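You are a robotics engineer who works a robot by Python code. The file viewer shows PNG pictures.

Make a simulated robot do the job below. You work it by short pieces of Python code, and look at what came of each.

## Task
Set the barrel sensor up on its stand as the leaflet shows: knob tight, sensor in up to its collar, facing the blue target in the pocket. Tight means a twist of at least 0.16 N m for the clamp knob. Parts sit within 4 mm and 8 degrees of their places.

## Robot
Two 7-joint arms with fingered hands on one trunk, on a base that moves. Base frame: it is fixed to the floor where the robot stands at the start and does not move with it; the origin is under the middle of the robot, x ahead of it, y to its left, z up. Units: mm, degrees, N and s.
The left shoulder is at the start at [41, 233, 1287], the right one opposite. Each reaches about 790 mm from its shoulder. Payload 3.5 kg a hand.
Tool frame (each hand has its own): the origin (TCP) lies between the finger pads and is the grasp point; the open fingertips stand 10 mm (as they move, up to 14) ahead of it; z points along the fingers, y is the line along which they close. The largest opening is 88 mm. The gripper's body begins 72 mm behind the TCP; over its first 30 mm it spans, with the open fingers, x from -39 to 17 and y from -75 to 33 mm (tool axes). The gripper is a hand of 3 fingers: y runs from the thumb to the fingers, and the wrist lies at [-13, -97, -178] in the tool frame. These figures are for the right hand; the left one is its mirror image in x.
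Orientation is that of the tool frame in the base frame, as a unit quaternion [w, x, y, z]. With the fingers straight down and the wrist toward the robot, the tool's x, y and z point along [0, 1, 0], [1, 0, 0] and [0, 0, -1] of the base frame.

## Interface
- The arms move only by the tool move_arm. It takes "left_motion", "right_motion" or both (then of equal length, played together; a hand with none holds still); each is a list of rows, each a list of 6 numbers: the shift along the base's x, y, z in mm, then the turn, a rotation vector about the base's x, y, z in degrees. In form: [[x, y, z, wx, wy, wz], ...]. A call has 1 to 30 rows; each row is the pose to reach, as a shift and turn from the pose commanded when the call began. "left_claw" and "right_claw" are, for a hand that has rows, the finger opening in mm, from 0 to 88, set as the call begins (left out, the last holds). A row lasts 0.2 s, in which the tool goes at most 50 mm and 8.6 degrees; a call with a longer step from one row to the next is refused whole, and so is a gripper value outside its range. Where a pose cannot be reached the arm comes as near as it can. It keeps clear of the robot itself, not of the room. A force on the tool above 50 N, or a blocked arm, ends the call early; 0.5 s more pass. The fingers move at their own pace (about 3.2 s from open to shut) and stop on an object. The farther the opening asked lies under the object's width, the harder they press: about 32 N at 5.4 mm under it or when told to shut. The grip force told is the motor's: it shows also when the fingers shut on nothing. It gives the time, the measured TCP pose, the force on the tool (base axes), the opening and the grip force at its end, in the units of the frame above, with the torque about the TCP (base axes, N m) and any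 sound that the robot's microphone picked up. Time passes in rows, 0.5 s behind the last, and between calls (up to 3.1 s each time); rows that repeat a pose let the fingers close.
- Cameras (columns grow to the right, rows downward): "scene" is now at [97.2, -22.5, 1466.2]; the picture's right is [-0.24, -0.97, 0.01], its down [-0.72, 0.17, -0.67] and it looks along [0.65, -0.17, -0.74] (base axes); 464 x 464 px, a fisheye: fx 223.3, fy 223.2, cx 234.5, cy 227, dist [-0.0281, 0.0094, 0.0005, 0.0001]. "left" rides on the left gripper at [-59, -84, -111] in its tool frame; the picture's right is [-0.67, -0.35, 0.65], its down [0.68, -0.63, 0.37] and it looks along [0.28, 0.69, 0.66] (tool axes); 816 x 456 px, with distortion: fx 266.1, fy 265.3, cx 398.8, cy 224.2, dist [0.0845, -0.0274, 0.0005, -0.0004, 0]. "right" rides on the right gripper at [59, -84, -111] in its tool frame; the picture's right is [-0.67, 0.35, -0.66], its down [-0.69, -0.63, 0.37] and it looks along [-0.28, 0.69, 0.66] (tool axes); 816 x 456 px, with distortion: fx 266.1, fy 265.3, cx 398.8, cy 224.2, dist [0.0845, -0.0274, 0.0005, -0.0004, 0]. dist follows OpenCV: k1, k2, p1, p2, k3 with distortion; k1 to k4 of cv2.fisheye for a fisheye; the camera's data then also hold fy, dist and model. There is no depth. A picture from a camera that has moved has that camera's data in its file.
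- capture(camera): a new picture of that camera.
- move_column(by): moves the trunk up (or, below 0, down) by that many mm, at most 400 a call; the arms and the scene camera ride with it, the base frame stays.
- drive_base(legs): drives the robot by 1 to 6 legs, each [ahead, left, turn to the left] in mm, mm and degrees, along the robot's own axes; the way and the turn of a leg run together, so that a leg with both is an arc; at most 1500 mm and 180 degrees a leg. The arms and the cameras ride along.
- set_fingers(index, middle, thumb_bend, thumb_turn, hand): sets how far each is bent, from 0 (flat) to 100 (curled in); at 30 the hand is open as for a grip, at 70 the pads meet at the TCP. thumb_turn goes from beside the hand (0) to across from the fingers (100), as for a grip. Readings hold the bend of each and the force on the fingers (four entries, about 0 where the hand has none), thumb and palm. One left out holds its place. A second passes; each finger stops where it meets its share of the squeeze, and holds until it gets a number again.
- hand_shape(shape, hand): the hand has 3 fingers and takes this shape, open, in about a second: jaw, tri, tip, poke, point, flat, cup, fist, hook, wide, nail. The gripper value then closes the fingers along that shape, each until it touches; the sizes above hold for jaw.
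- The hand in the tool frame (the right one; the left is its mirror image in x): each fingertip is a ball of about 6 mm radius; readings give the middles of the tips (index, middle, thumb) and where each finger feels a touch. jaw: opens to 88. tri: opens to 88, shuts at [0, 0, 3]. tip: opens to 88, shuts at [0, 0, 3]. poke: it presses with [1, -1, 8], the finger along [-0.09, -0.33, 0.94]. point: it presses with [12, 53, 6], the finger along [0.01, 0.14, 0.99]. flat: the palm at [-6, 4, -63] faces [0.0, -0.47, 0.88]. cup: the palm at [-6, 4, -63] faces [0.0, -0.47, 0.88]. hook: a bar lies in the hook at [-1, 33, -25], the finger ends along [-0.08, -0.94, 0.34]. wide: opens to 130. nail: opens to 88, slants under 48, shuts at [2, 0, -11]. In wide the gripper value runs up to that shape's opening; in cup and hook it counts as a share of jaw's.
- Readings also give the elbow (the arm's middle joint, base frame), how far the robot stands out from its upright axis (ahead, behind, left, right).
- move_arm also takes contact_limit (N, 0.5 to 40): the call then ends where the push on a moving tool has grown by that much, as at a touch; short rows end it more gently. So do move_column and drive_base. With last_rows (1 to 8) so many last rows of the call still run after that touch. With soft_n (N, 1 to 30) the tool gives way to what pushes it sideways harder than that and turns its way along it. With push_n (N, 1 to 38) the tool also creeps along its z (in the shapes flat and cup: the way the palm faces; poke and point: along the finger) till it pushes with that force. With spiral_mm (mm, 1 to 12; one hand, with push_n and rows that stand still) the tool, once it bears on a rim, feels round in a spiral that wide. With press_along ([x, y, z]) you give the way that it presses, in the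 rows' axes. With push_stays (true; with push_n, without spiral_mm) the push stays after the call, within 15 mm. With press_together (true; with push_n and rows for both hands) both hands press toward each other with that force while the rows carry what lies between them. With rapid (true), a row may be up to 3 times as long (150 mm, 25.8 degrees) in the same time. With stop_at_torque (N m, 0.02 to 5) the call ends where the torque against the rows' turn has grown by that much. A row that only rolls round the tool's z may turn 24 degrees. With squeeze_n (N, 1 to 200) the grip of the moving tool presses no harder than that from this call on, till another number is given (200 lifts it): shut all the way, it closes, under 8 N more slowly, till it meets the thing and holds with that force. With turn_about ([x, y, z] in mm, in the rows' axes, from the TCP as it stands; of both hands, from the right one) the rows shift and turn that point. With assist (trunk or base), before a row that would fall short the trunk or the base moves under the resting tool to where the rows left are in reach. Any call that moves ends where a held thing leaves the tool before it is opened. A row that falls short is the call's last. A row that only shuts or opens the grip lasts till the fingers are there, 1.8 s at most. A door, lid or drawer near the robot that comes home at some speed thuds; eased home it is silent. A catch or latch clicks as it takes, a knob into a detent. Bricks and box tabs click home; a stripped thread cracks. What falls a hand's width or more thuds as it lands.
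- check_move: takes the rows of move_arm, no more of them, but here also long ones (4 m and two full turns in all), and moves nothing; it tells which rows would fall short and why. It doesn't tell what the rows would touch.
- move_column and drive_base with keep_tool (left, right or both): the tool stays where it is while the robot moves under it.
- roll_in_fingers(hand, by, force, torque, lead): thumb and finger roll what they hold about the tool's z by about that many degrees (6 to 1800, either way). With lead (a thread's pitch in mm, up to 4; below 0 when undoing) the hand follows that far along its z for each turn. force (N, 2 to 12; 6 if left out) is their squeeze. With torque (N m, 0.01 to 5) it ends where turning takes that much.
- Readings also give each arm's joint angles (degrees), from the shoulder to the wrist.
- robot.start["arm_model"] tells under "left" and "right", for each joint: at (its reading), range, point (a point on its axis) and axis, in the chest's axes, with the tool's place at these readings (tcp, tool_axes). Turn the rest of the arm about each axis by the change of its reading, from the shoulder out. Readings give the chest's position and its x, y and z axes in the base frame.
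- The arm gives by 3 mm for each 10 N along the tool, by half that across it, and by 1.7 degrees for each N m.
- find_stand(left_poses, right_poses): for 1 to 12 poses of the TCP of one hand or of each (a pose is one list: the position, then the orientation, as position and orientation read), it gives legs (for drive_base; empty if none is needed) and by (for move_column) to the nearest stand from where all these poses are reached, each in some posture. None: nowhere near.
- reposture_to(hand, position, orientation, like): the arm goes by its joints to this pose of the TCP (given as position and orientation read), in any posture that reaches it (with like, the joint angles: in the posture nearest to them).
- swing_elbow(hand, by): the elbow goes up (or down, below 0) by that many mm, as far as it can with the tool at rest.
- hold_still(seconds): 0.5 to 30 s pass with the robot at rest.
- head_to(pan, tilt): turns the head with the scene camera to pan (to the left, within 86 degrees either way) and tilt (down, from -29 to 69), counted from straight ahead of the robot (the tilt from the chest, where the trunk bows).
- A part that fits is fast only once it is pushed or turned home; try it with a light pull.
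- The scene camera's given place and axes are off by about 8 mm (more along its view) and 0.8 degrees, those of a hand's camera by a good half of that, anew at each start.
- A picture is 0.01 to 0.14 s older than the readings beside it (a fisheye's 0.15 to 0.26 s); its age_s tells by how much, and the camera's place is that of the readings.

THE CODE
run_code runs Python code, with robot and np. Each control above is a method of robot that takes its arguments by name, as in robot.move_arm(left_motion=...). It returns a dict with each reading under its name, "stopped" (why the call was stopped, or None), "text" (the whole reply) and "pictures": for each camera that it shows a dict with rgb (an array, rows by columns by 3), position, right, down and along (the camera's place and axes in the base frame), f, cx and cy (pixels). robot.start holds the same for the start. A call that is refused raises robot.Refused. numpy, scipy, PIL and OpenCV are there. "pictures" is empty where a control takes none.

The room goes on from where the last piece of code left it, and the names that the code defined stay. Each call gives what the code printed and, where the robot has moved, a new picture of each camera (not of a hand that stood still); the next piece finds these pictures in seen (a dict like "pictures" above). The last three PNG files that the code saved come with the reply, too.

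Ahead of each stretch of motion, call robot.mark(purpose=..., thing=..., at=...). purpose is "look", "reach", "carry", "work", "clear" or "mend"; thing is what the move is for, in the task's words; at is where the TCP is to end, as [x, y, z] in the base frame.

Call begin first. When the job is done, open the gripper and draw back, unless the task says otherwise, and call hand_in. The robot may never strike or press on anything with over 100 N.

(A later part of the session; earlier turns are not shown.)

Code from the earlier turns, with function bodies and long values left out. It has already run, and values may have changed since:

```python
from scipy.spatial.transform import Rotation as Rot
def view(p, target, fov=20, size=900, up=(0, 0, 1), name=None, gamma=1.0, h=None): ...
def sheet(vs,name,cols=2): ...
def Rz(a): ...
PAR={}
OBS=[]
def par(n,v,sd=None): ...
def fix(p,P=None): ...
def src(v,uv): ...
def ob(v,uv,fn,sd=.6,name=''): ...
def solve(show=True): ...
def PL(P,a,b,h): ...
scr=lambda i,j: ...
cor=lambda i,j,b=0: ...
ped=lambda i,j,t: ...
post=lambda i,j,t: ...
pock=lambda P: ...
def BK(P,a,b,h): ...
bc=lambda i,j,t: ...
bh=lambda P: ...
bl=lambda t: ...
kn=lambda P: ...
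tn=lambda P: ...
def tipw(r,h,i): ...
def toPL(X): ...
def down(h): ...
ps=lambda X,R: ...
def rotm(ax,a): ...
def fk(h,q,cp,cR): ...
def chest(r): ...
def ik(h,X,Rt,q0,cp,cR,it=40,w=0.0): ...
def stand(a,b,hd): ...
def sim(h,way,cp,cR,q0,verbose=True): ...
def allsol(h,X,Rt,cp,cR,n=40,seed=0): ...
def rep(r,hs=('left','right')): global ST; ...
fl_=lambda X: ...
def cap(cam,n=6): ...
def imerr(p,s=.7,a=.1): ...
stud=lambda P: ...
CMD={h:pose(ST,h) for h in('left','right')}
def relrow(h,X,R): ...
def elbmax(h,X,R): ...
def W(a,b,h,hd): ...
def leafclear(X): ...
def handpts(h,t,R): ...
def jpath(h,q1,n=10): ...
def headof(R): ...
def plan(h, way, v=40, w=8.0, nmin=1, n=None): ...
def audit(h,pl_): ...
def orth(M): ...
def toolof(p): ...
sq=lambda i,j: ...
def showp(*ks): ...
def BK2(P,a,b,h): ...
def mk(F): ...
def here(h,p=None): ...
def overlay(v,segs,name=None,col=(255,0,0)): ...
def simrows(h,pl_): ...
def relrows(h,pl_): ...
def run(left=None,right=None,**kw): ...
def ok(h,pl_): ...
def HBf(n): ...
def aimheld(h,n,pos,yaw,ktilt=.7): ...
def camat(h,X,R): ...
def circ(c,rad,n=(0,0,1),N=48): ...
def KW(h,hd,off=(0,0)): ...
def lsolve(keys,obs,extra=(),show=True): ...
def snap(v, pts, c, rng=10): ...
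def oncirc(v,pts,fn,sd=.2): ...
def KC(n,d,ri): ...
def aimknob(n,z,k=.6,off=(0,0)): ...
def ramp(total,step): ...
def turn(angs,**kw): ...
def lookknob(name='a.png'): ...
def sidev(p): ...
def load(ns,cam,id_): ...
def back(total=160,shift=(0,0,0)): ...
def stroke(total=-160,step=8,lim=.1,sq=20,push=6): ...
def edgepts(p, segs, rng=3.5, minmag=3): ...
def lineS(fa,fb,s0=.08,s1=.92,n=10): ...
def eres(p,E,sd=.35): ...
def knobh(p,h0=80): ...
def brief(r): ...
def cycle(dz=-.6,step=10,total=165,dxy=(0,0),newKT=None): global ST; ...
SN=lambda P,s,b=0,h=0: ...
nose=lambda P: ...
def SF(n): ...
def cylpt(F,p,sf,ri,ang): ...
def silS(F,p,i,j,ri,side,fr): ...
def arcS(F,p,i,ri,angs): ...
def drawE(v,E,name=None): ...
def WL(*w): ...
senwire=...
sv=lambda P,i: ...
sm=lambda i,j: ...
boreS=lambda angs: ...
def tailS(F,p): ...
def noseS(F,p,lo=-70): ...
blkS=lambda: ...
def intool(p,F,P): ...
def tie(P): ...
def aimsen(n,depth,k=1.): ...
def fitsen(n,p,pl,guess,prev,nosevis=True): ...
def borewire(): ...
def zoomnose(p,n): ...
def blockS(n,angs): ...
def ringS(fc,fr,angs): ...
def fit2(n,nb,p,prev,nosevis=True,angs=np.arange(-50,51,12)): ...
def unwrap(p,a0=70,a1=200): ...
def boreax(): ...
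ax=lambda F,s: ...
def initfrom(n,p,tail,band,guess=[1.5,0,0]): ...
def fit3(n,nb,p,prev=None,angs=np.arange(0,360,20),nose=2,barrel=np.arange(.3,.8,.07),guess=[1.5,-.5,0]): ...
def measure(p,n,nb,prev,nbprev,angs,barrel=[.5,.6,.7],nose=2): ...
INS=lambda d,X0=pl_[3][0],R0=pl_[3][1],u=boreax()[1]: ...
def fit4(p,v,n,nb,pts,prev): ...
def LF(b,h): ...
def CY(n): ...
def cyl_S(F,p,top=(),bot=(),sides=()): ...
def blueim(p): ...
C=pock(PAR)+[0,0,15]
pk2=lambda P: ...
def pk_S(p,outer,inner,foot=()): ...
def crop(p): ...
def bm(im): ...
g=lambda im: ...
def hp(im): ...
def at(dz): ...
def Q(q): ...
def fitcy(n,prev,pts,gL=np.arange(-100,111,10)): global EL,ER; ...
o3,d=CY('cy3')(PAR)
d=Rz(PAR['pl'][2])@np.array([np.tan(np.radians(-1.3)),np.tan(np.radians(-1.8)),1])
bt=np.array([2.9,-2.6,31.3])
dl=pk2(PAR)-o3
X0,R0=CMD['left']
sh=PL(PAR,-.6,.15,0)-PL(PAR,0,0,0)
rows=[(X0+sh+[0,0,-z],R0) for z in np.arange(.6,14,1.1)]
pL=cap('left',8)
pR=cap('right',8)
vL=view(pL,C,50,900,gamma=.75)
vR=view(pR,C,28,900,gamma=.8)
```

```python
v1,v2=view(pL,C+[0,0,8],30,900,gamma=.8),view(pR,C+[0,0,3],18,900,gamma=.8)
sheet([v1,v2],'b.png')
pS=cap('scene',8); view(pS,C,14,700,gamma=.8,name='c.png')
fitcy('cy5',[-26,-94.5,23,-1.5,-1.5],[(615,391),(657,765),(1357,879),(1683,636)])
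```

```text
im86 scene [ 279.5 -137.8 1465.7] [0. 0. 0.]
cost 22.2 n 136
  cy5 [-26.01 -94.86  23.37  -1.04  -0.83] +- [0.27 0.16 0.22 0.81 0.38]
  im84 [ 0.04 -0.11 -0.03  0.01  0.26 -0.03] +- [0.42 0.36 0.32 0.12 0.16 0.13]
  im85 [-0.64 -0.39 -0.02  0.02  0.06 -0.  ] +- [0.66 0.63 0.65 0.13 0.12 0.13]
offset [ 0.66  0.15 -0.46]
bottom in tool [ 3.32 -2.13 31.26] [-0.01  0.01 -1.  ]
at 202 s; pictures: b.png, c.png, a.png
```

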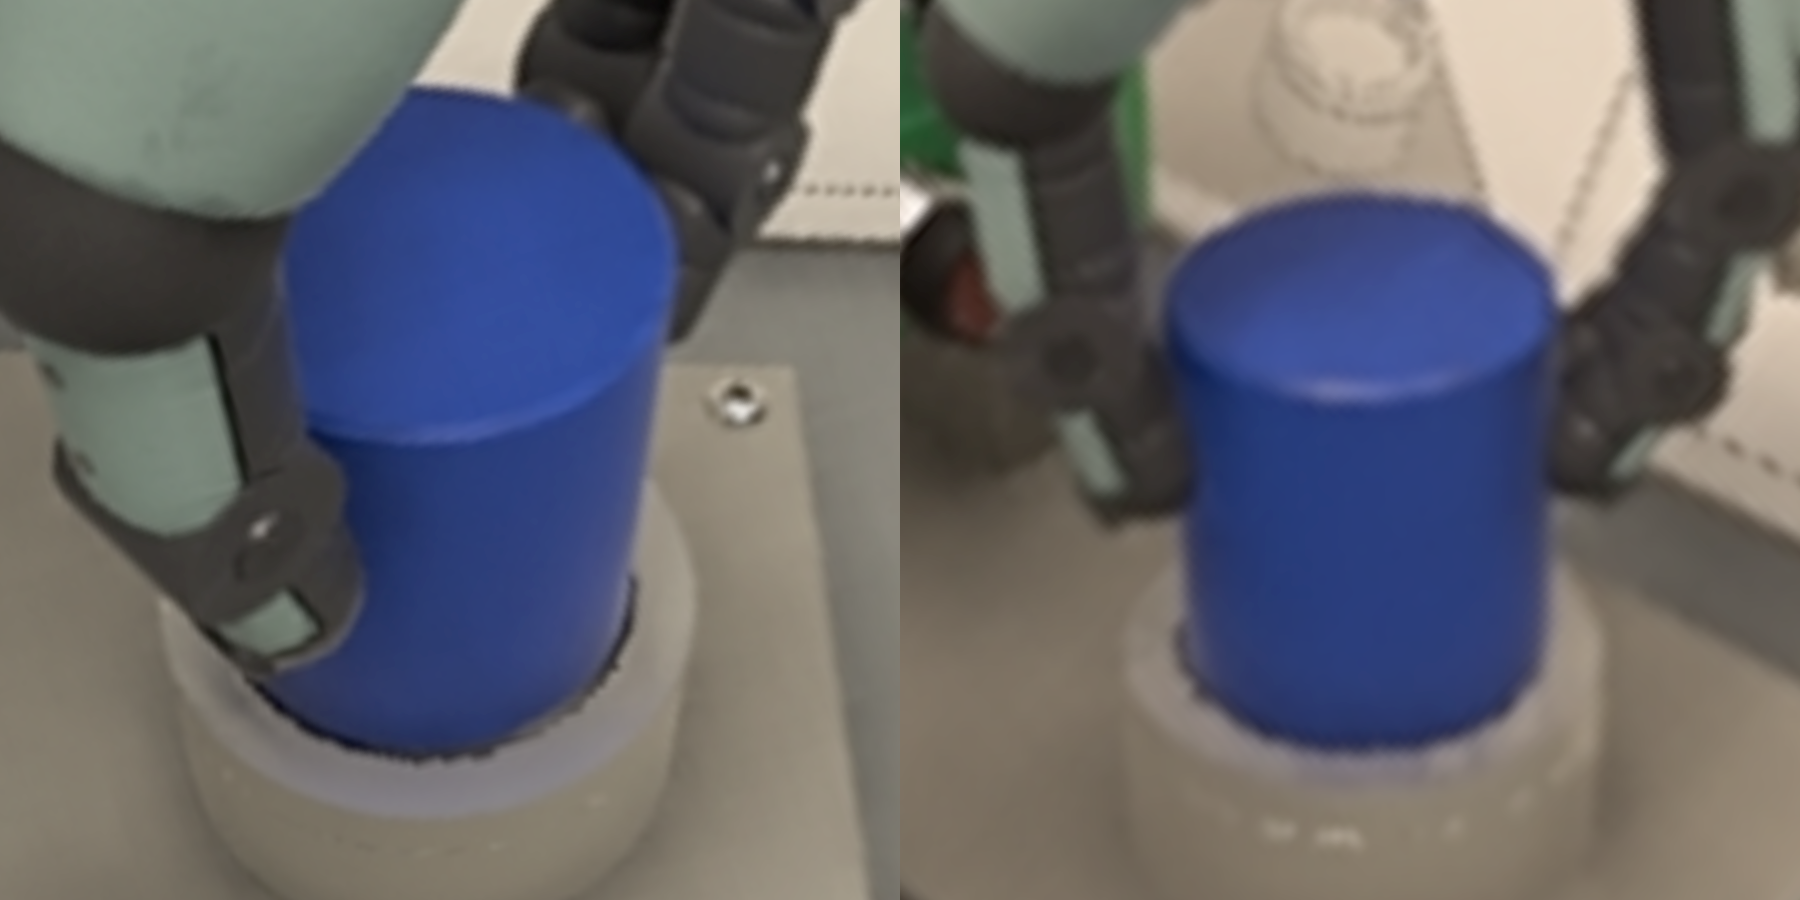

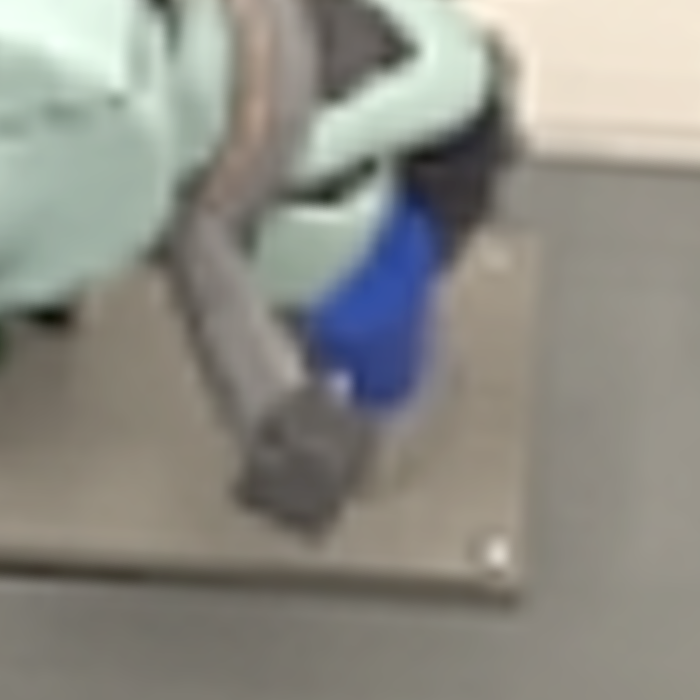

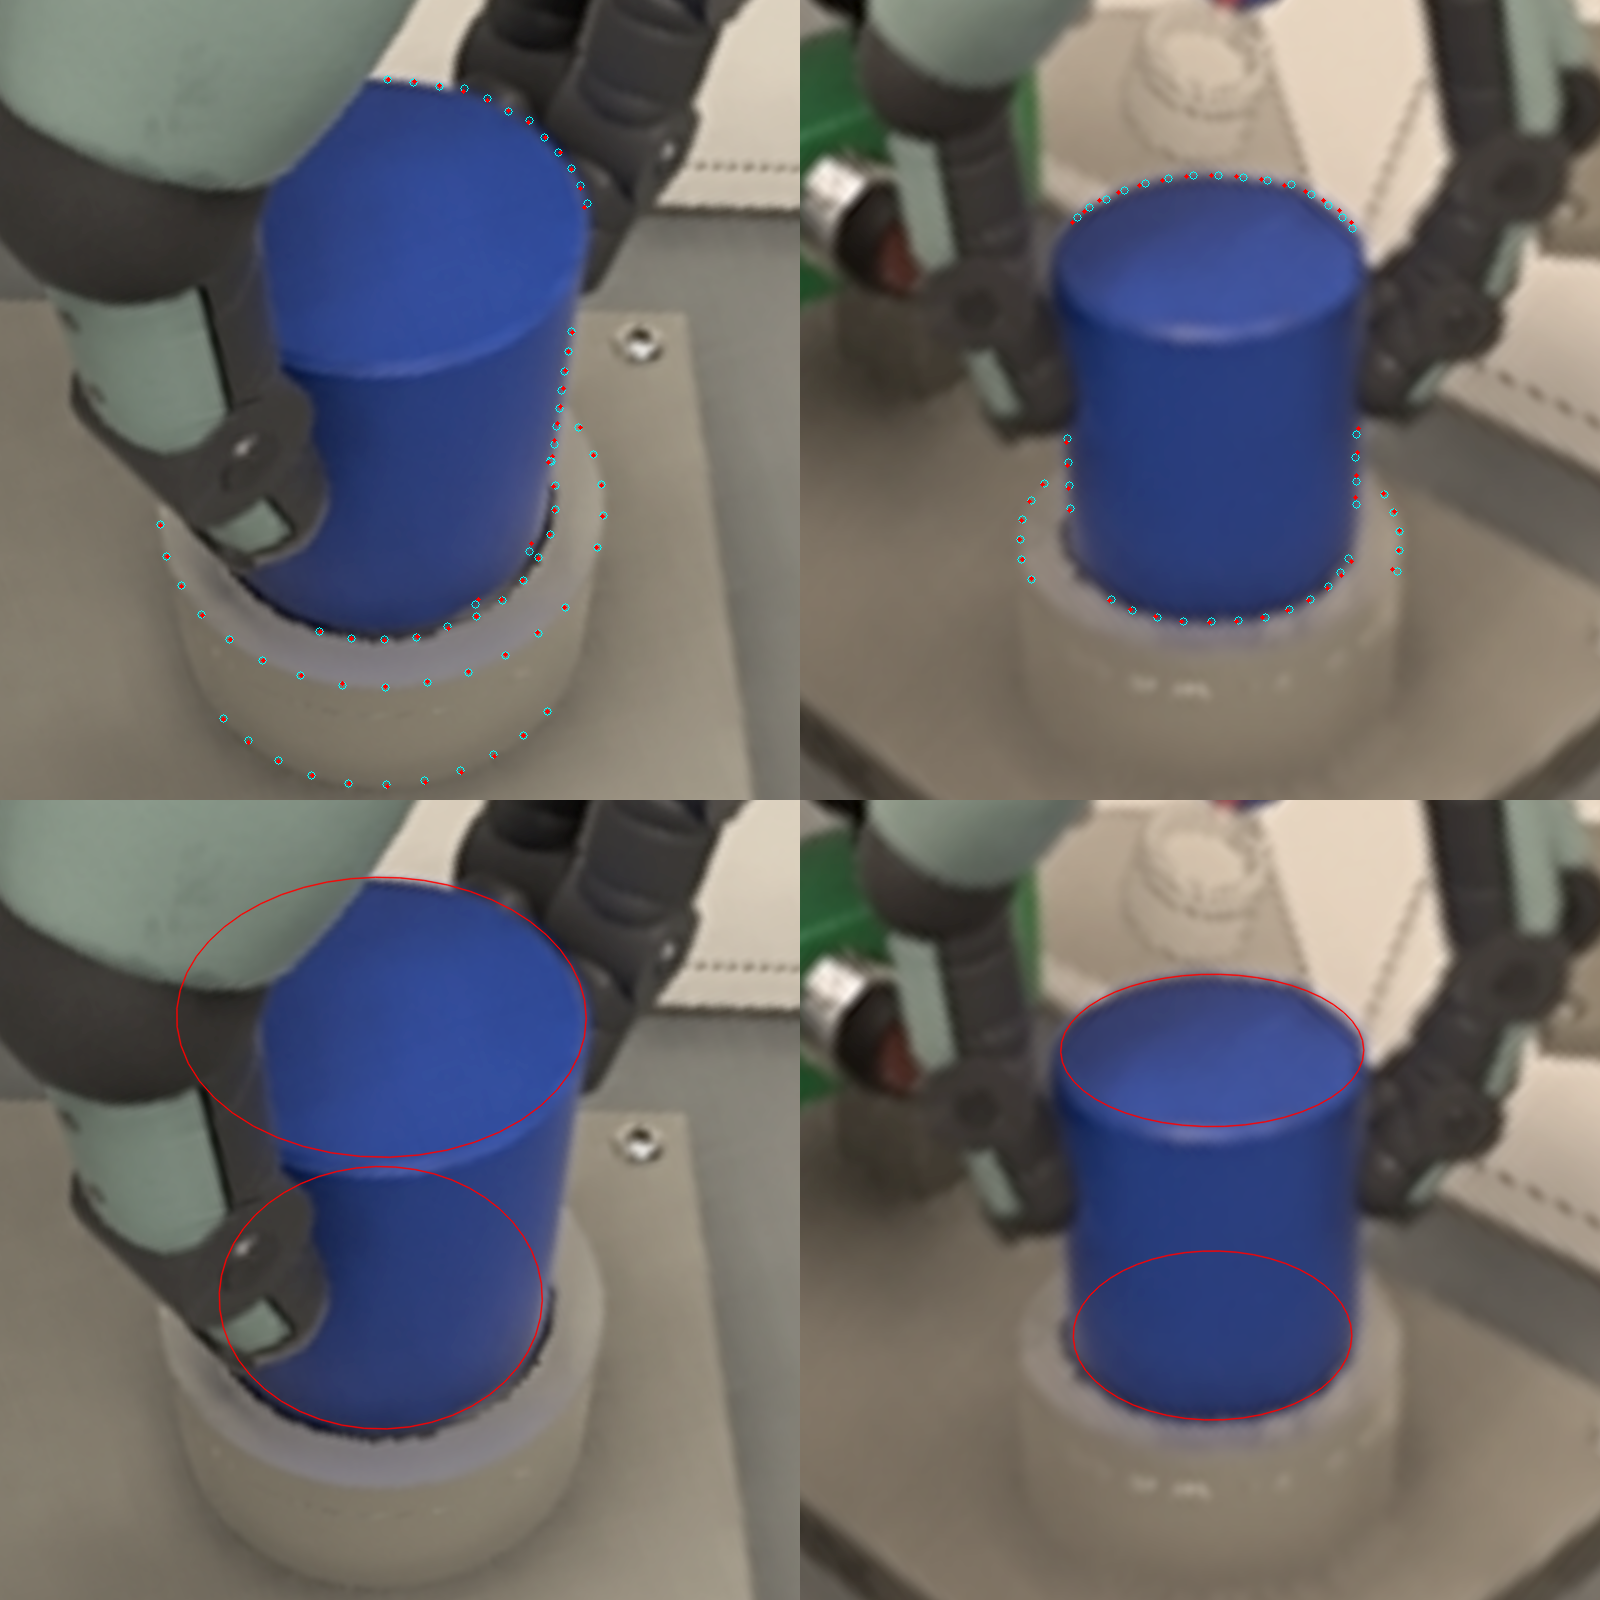

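```python
X0,R0=CMD['left']; sh=PL(PAR,-1.15,-.45,0)-PL(PAR,0,0,0)
rows=[(X0+sh*.6,R0),(X0+sh,R0)]+[(X0+sh+[0,0,-z],R0) for z in np.arange(.4,12,1.0)]
r=run(left=rows,contact_limit=5)
pL=cap('left',8); pR=cap('right',8)
vL=view(pL,C,50,900,gamma=.75); vR=view(pR,C,28,900,gamma=.8); sheet([vL,vR],'a.png')
print(toPL(toolof(pL)[0]))
```

```text
aim left [-27.29 -98.9   43.85]
t 204.5 stopped stopped in row 12 (left hand): the force on the tool changed by as much as was asked; the commanded pose now lies on the row's line, as far along as the tool got
  * left_touch [[-3.1, 15.4, 4.2], [8.1, 16.6, 2.5], [0.5, -21.9, 2.9]]
  * left joints allow a turn about the tool's z of [100.0, -60.0]
  * stopped in row 12 (left hand) the force on the tool changed by as much as was asked; the commanded pose now lies on the row's line, as far along as the tool got
left [ 612.7 -237.7  922.1] PL [-27.83 -98.22  50.55] hd -35.40 z [ 1.12 -0.13] F [1.4, 0.9, 1.5] T [-0.01, 0.04, 0.02] open 30.6 14.1
   q [45.4, 13.2, -53.0, 91.5, 52.6, -79.1, 42.3] elb [-288.  186.  189.] tips [[-4.1, 18.2, 3.7], [8.5, 21.1, 3.3], [-1.0, -26.0, 3.1]] ff [8.7, 4.9, 0.0, 0.0, 12.9, 0.0]
im87 left [ 513.9 -201.5 1030.3] [0. 0. 0.]
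im88 right [ 385.9 -339.5 1071.6] [0. 0. 0.]
[-28.43 -98.65  49.65]
at 204 s; pictures: scene, left, a.png
```

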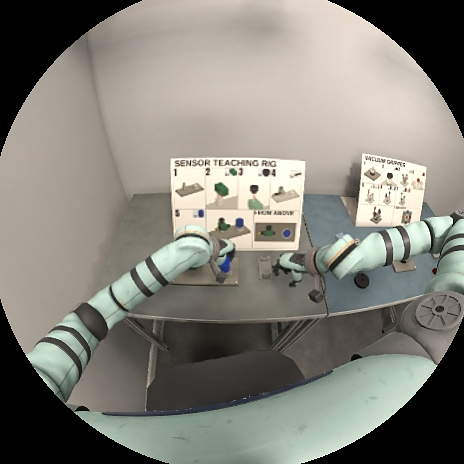

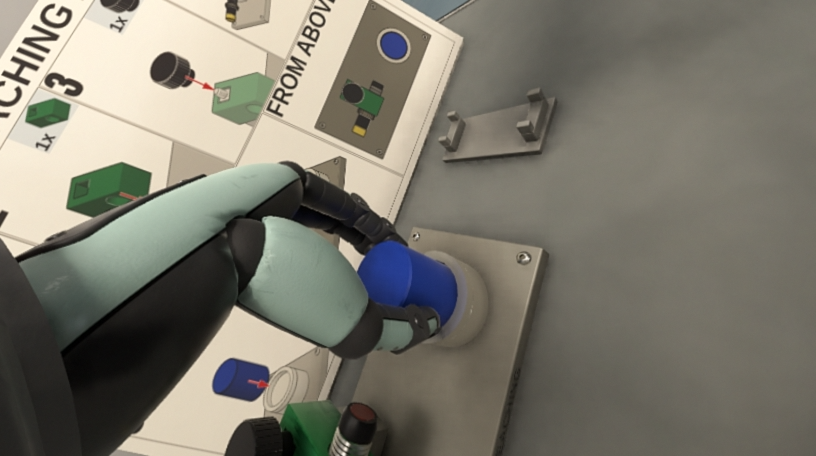

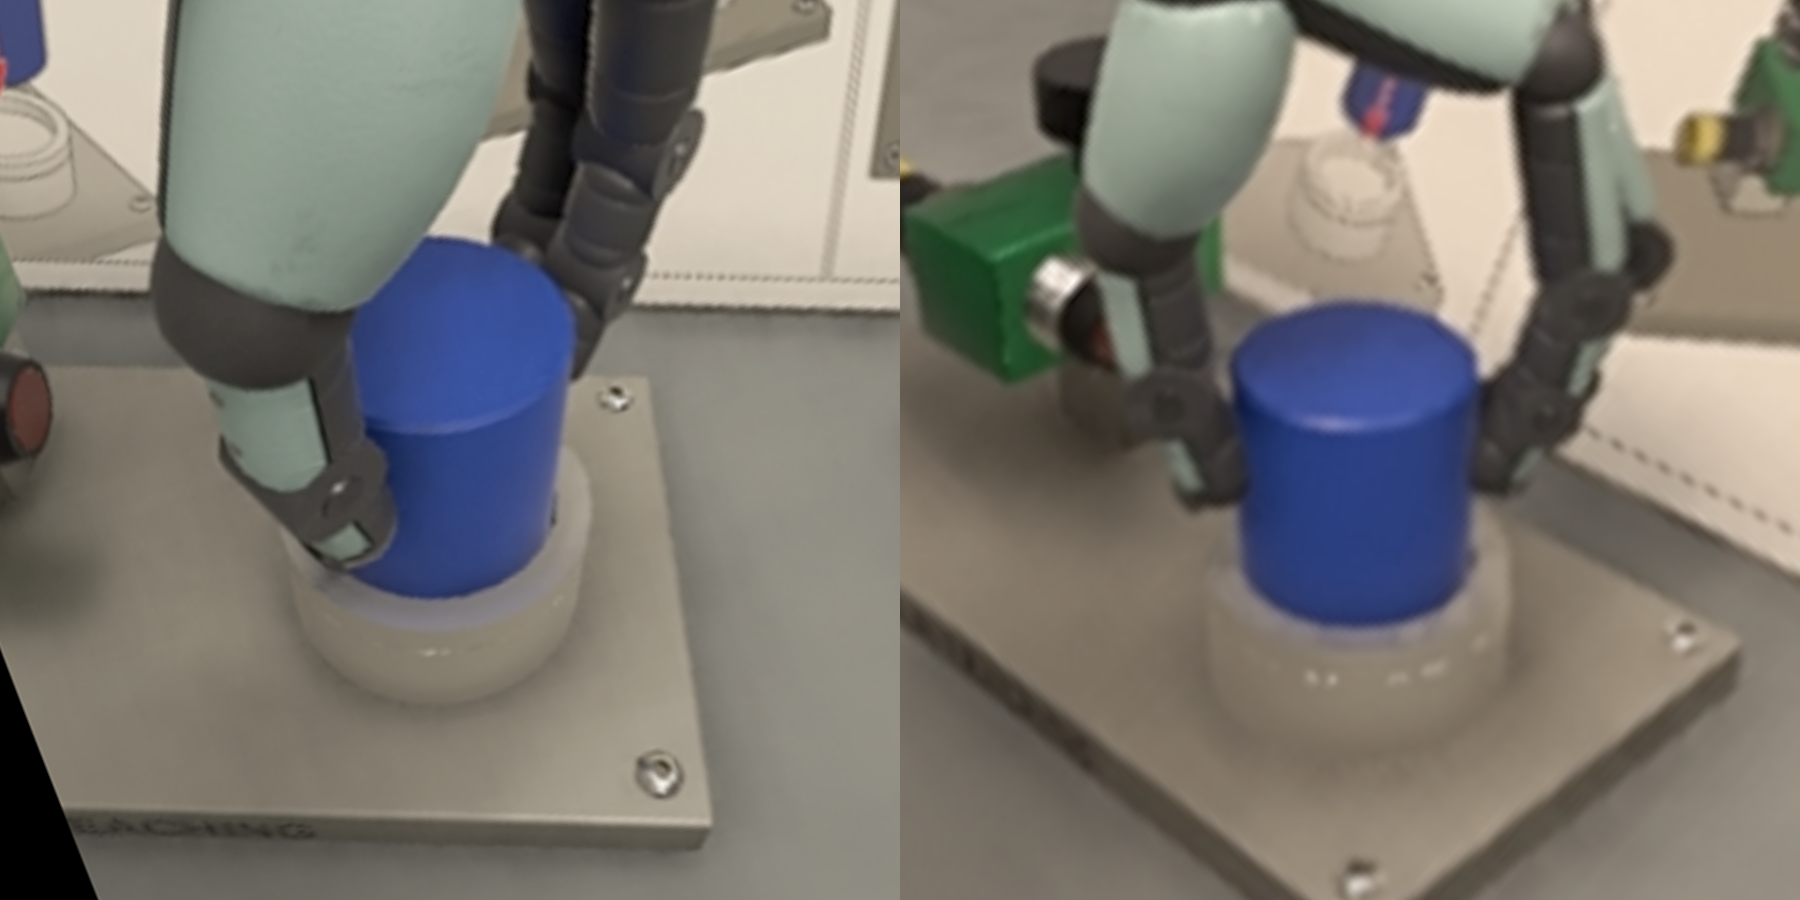

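```python
X0,R0=CMD['left']; Xe,Re=W(-125,20,110,-35)
rows=[(X0,R0)]*4+[(X0+[0,0,4],R0)]+plan('left',[(X0+[0,0,42],R0),(PL(PAR,-70,-75,120),Re),(Xe,Re)],v=24,w=5)
for x,_ in rows: print(toPL(x).round(0))
assert ok('left',rows)
robot.mark(purpose='clear',thing='blue target',at=fl_(Xe))
r=run(left=rows,left_claw=62)
pS=cap('scene',8); pL=cap('left',10); pR=cap('right',10)
M=PL(PAR,-20,-35,35)
vL=view(pL,M,50,900,gamma=.75); vR=view(pR,M,36,900,gamma=.8); sheet([vL,vR],'a.png')
vZ=view(pL,PL(PAR,-20,8,48),24,1200,gamma=.65,name='b.png')
```

```text
[-28. -98.  51.]
[-28. -98.  51.]
[-28. -98.  51.]
[-28. -98.  51.]
[-28. -98.  55.]
[-28. -98.  63.]
[-28. -98.  84.]
[-33. -96. 102.]
[-55. -86. 116.]
[-73. -71. 120.]
[-86. -54. 120.]
[-99. -35. 119.]
[-111.  -13.  116.]
[-120.    8.  113.]
[-125.   20.  110.]
miss left [-1.4  -0.57 -3.95] [-0.25  0.04  0.07]
t 209.0 stopped None
  * left joints allow a turn about the tool's z of [280.0, -80.0]
left [561.1 -93.7 977.6] PL [-126.12   18.98  106.05] hd -34.93 z [-0.04 -0.25] F [0.1, -0.2, -0.8] T [0.0, -0.01, 0.0] open 62.4 0.1
   q [34.1, 37.3, -43.9, 125.8, 67.3, -91.9, 49.4] elb [-366.  305.  194.] tips [[-4.5, 36.2, 3.3], [9.7, 36.9, 2.7], [-0.6, -38.2, 2.2]] ff [0.1, 0.1, 0.1, 0.1, 0.1, 0.1]
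im89 scene [ 279.3 -136.8 1465.7] [0. 0. 0.]
im90 left [ 465.2  -57.6 1088.4] [0. 0. 0.]
im91 right [ 385.8 -339.3 1071.7] [0. 0. 0.]
at 209 s; pictures: scene, left, a.png, b.png
```

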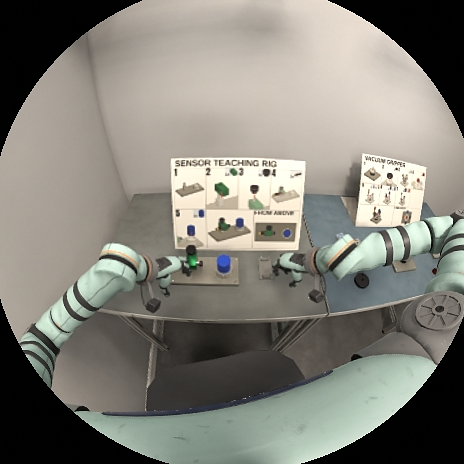

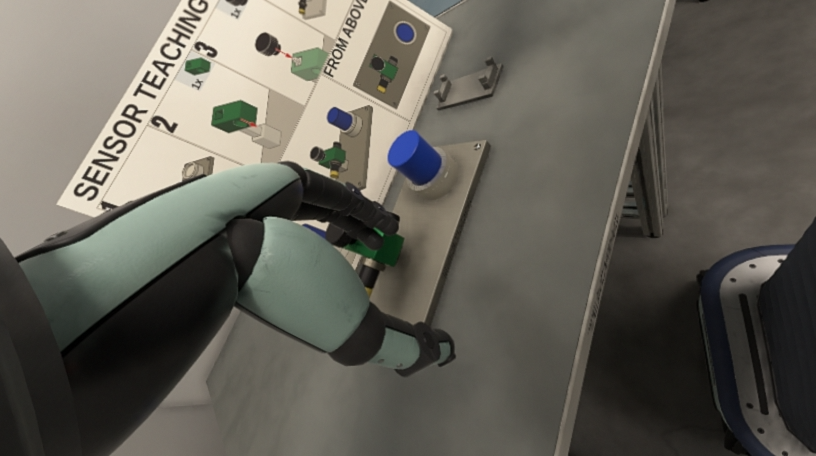

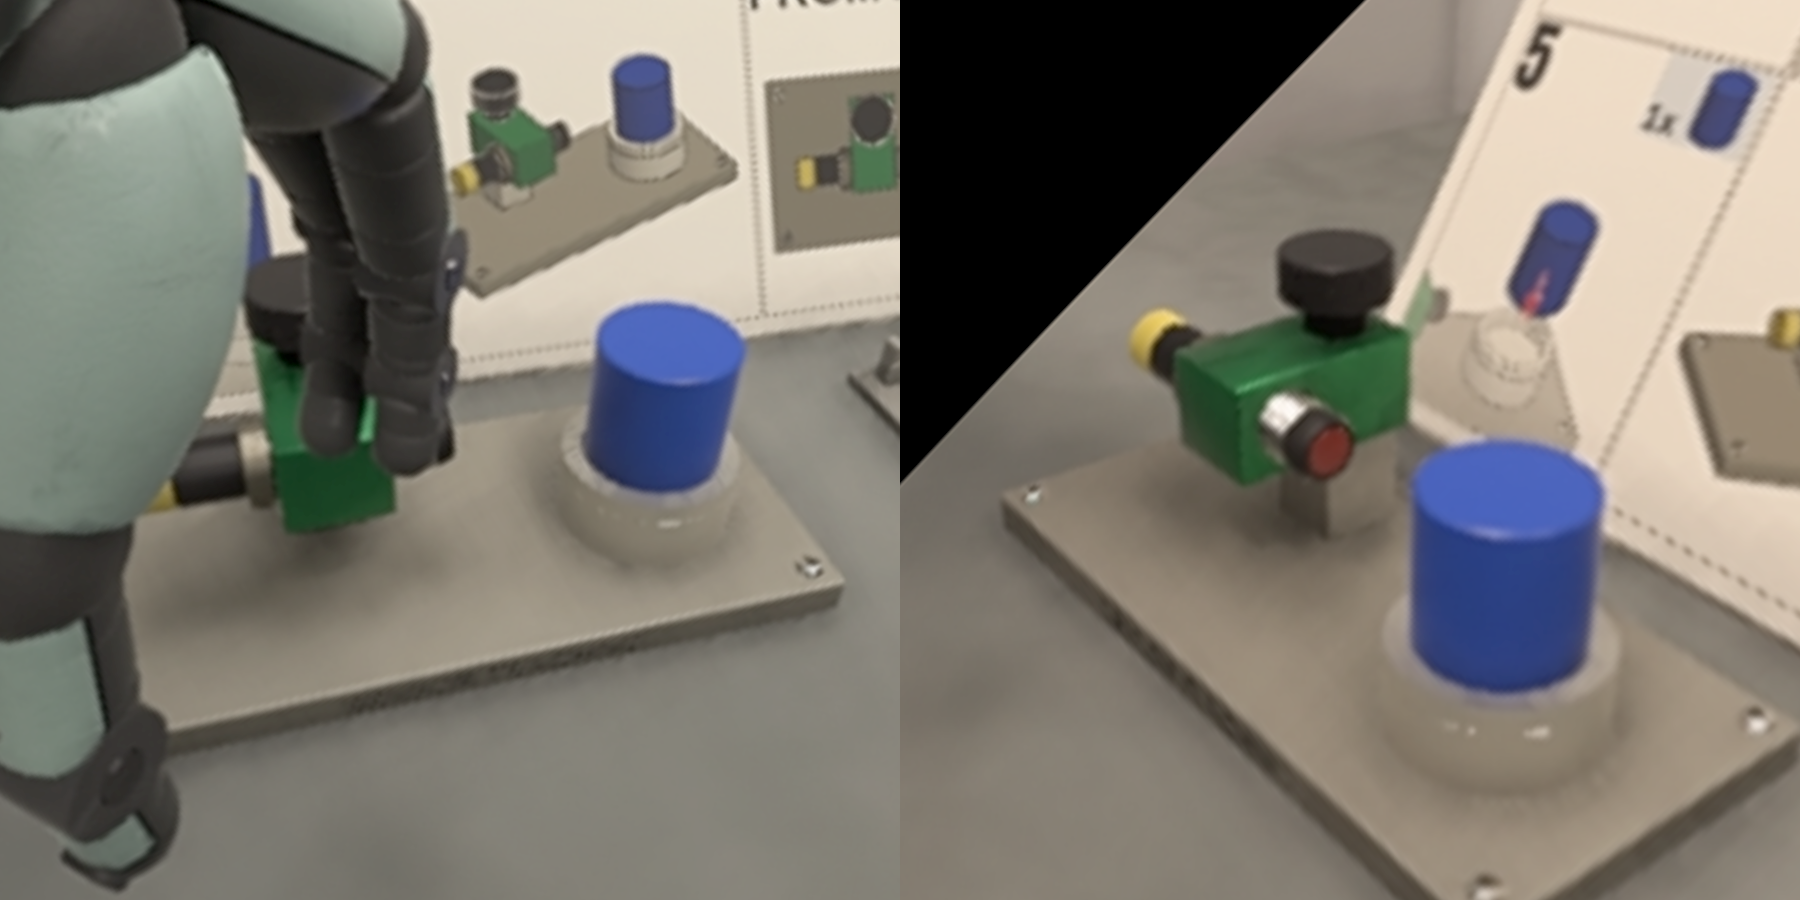

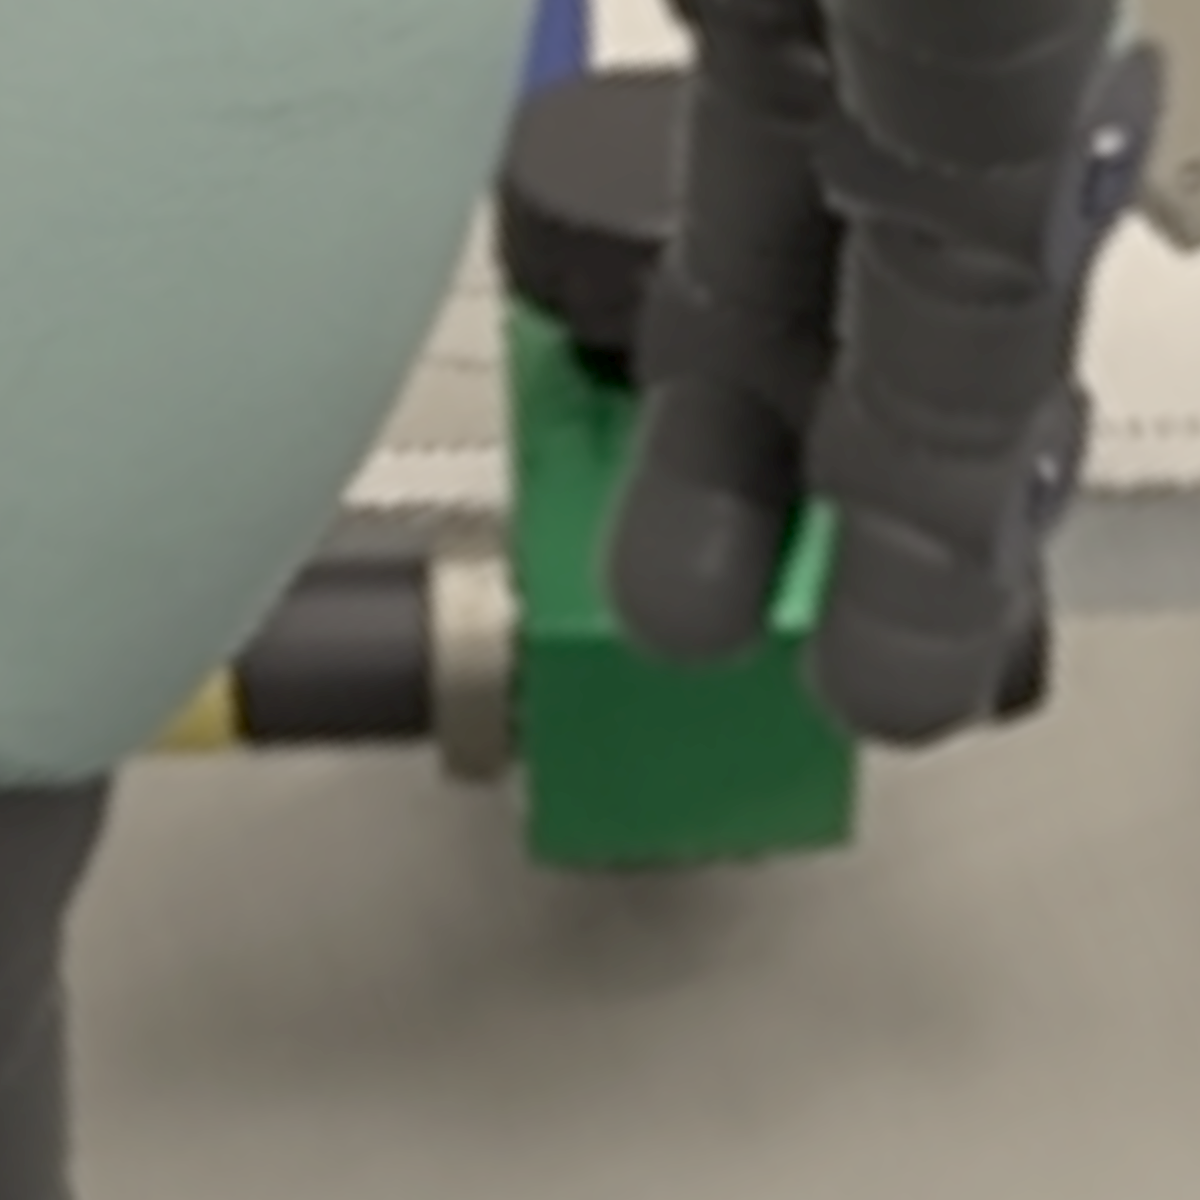

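```python
for p in (pL,pR): imerr(p,1.0,.2)
par('cy6',[-26.7,-95,18,0,0],[3,3,4,5,5]); n3=len(OBS)
ob(vL,(811,567),scr(1,3),.5); ob(vR,(1033-900,493),scr(1,2),.5); ob(vR,(1756-900,718),scr(0,3),.5); ob(vR,(1486-900,890),scr(1,3),.6)
O2=OBS[n3:]; del OBS[n3:]
for rng in (2.5,1.8,1.3):
    Es=[edgepts(p,cyl_S(CY('cy6'),p,np.arange(100,261,10),(),[('r',np.linspace(.3,.85,6)),('l',np.linspace(.3,.85,6))])+pk_S(p,np.r_[np.arange(-115,-60,10),np.arange(65,116,10)],np.arange(-50,51,10)),rng,1.5) for p in (pL,pR)]
    lsolve(['cy6',pL['id'],pR['id']],O2,[eres(pL,Es[0]),eres(pR,Es[1]),lambda P:(P['cy6'][:2]-P['pk2'][:2])/.7],rng==1.3)
print('target foot relative to rim centre',PAR['cy6'][:3]-PAR['pk2'])
w=senwire(SF('hs12'))
sheet([overlay(view(pL,M,44,800,gamma=.75),w),overlay(view(pR,M,32,800,gamma=.75),w)],'a.png')
view(pS,PL(PAR,0,-80,40),55,1200,h=900,name='b.png')
view(pL,LF(-200,35),50,1200,h=700,name='c.png');
```

```text
cost 12.4 n 131
  cy6 [-27.47 -95.28  17.76   0.13   0.34] +- [0.32 0.25 0.18 0.64 0.52]
  im90 [-0.61  0.38  0.09 -0.02  0.06 -0.  ] +- [0.72 0.67 0.68 0.15 0.16 0.16]
  im91 [-0.3  -0.02 -0.45  0.08  0.07  0.02] +- [0.65 0.59 0.71 0.13 0.14 0.13]
target foot relative to rim centre [-0.81 -0.27 -6.07]
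at 209 s; pictures: a.png, b.png, c.png
```

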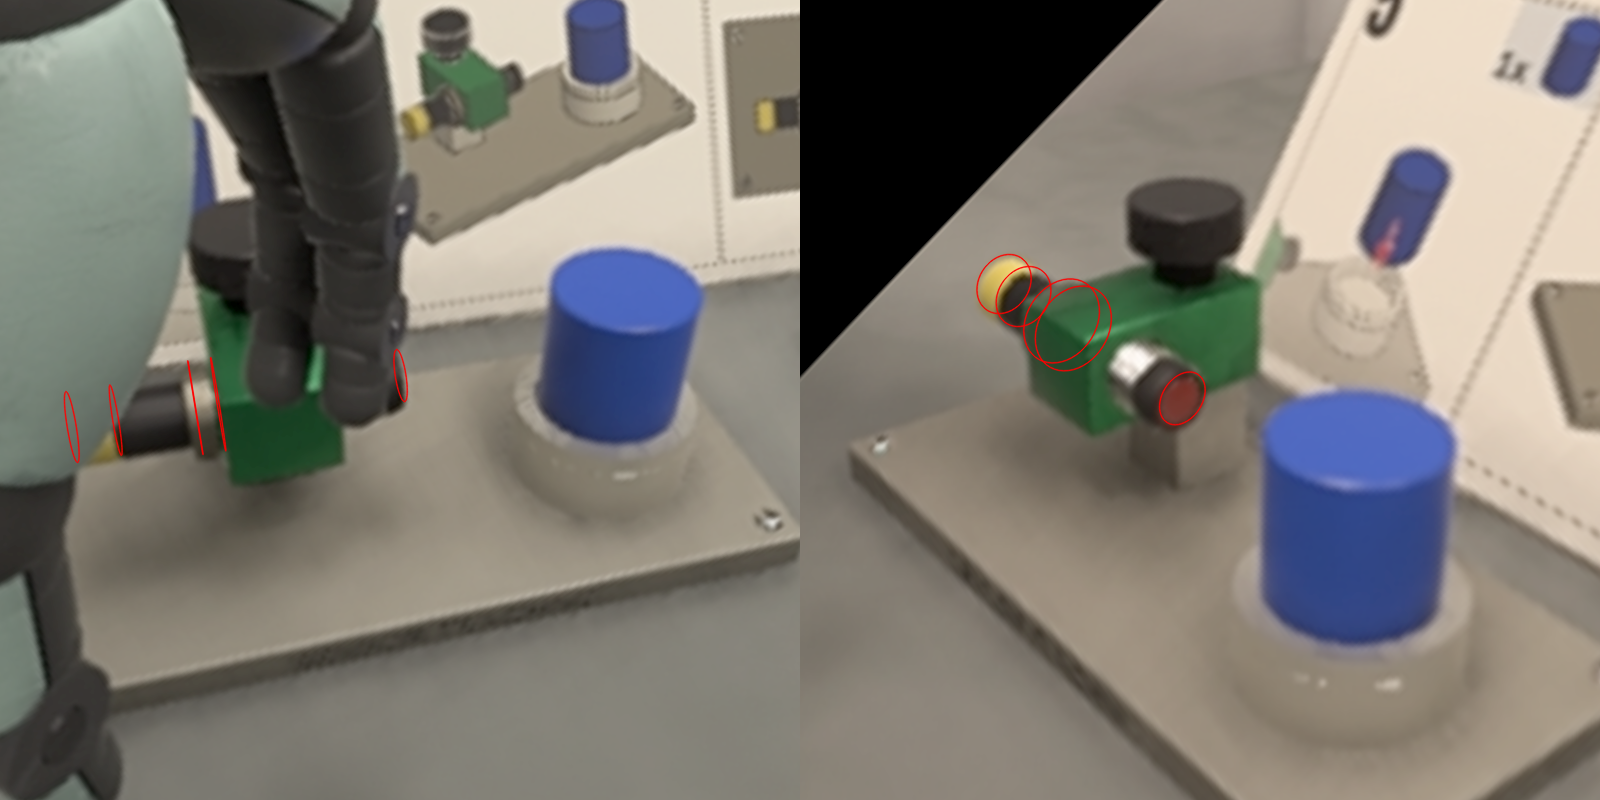

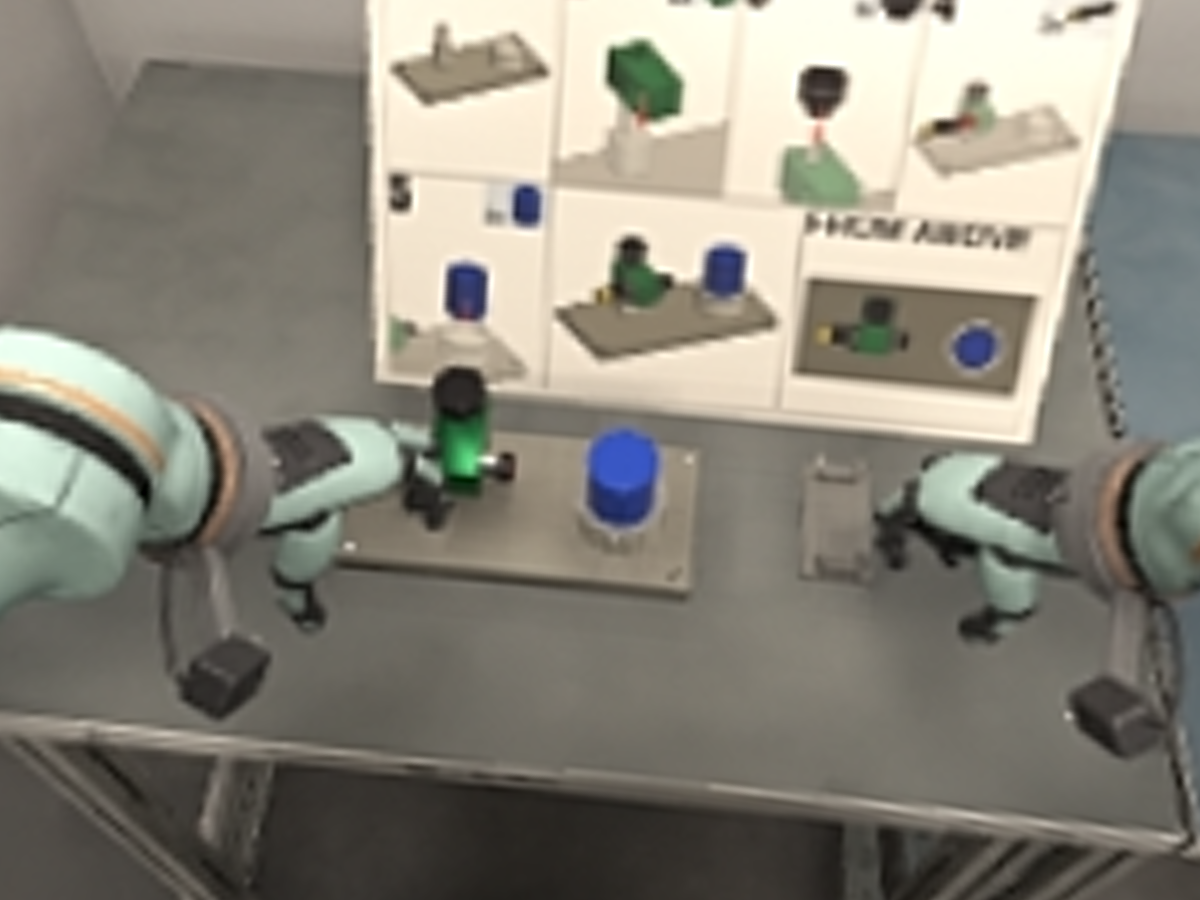

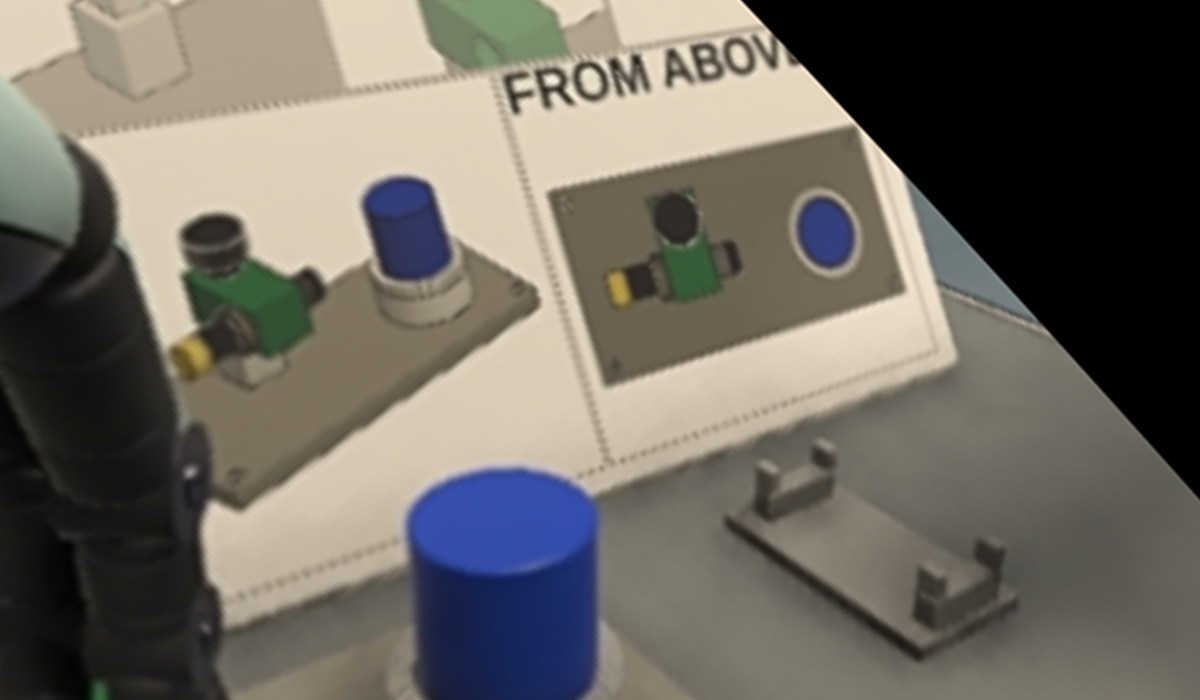

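Request:
hand_in()

```text
Handed in.
```

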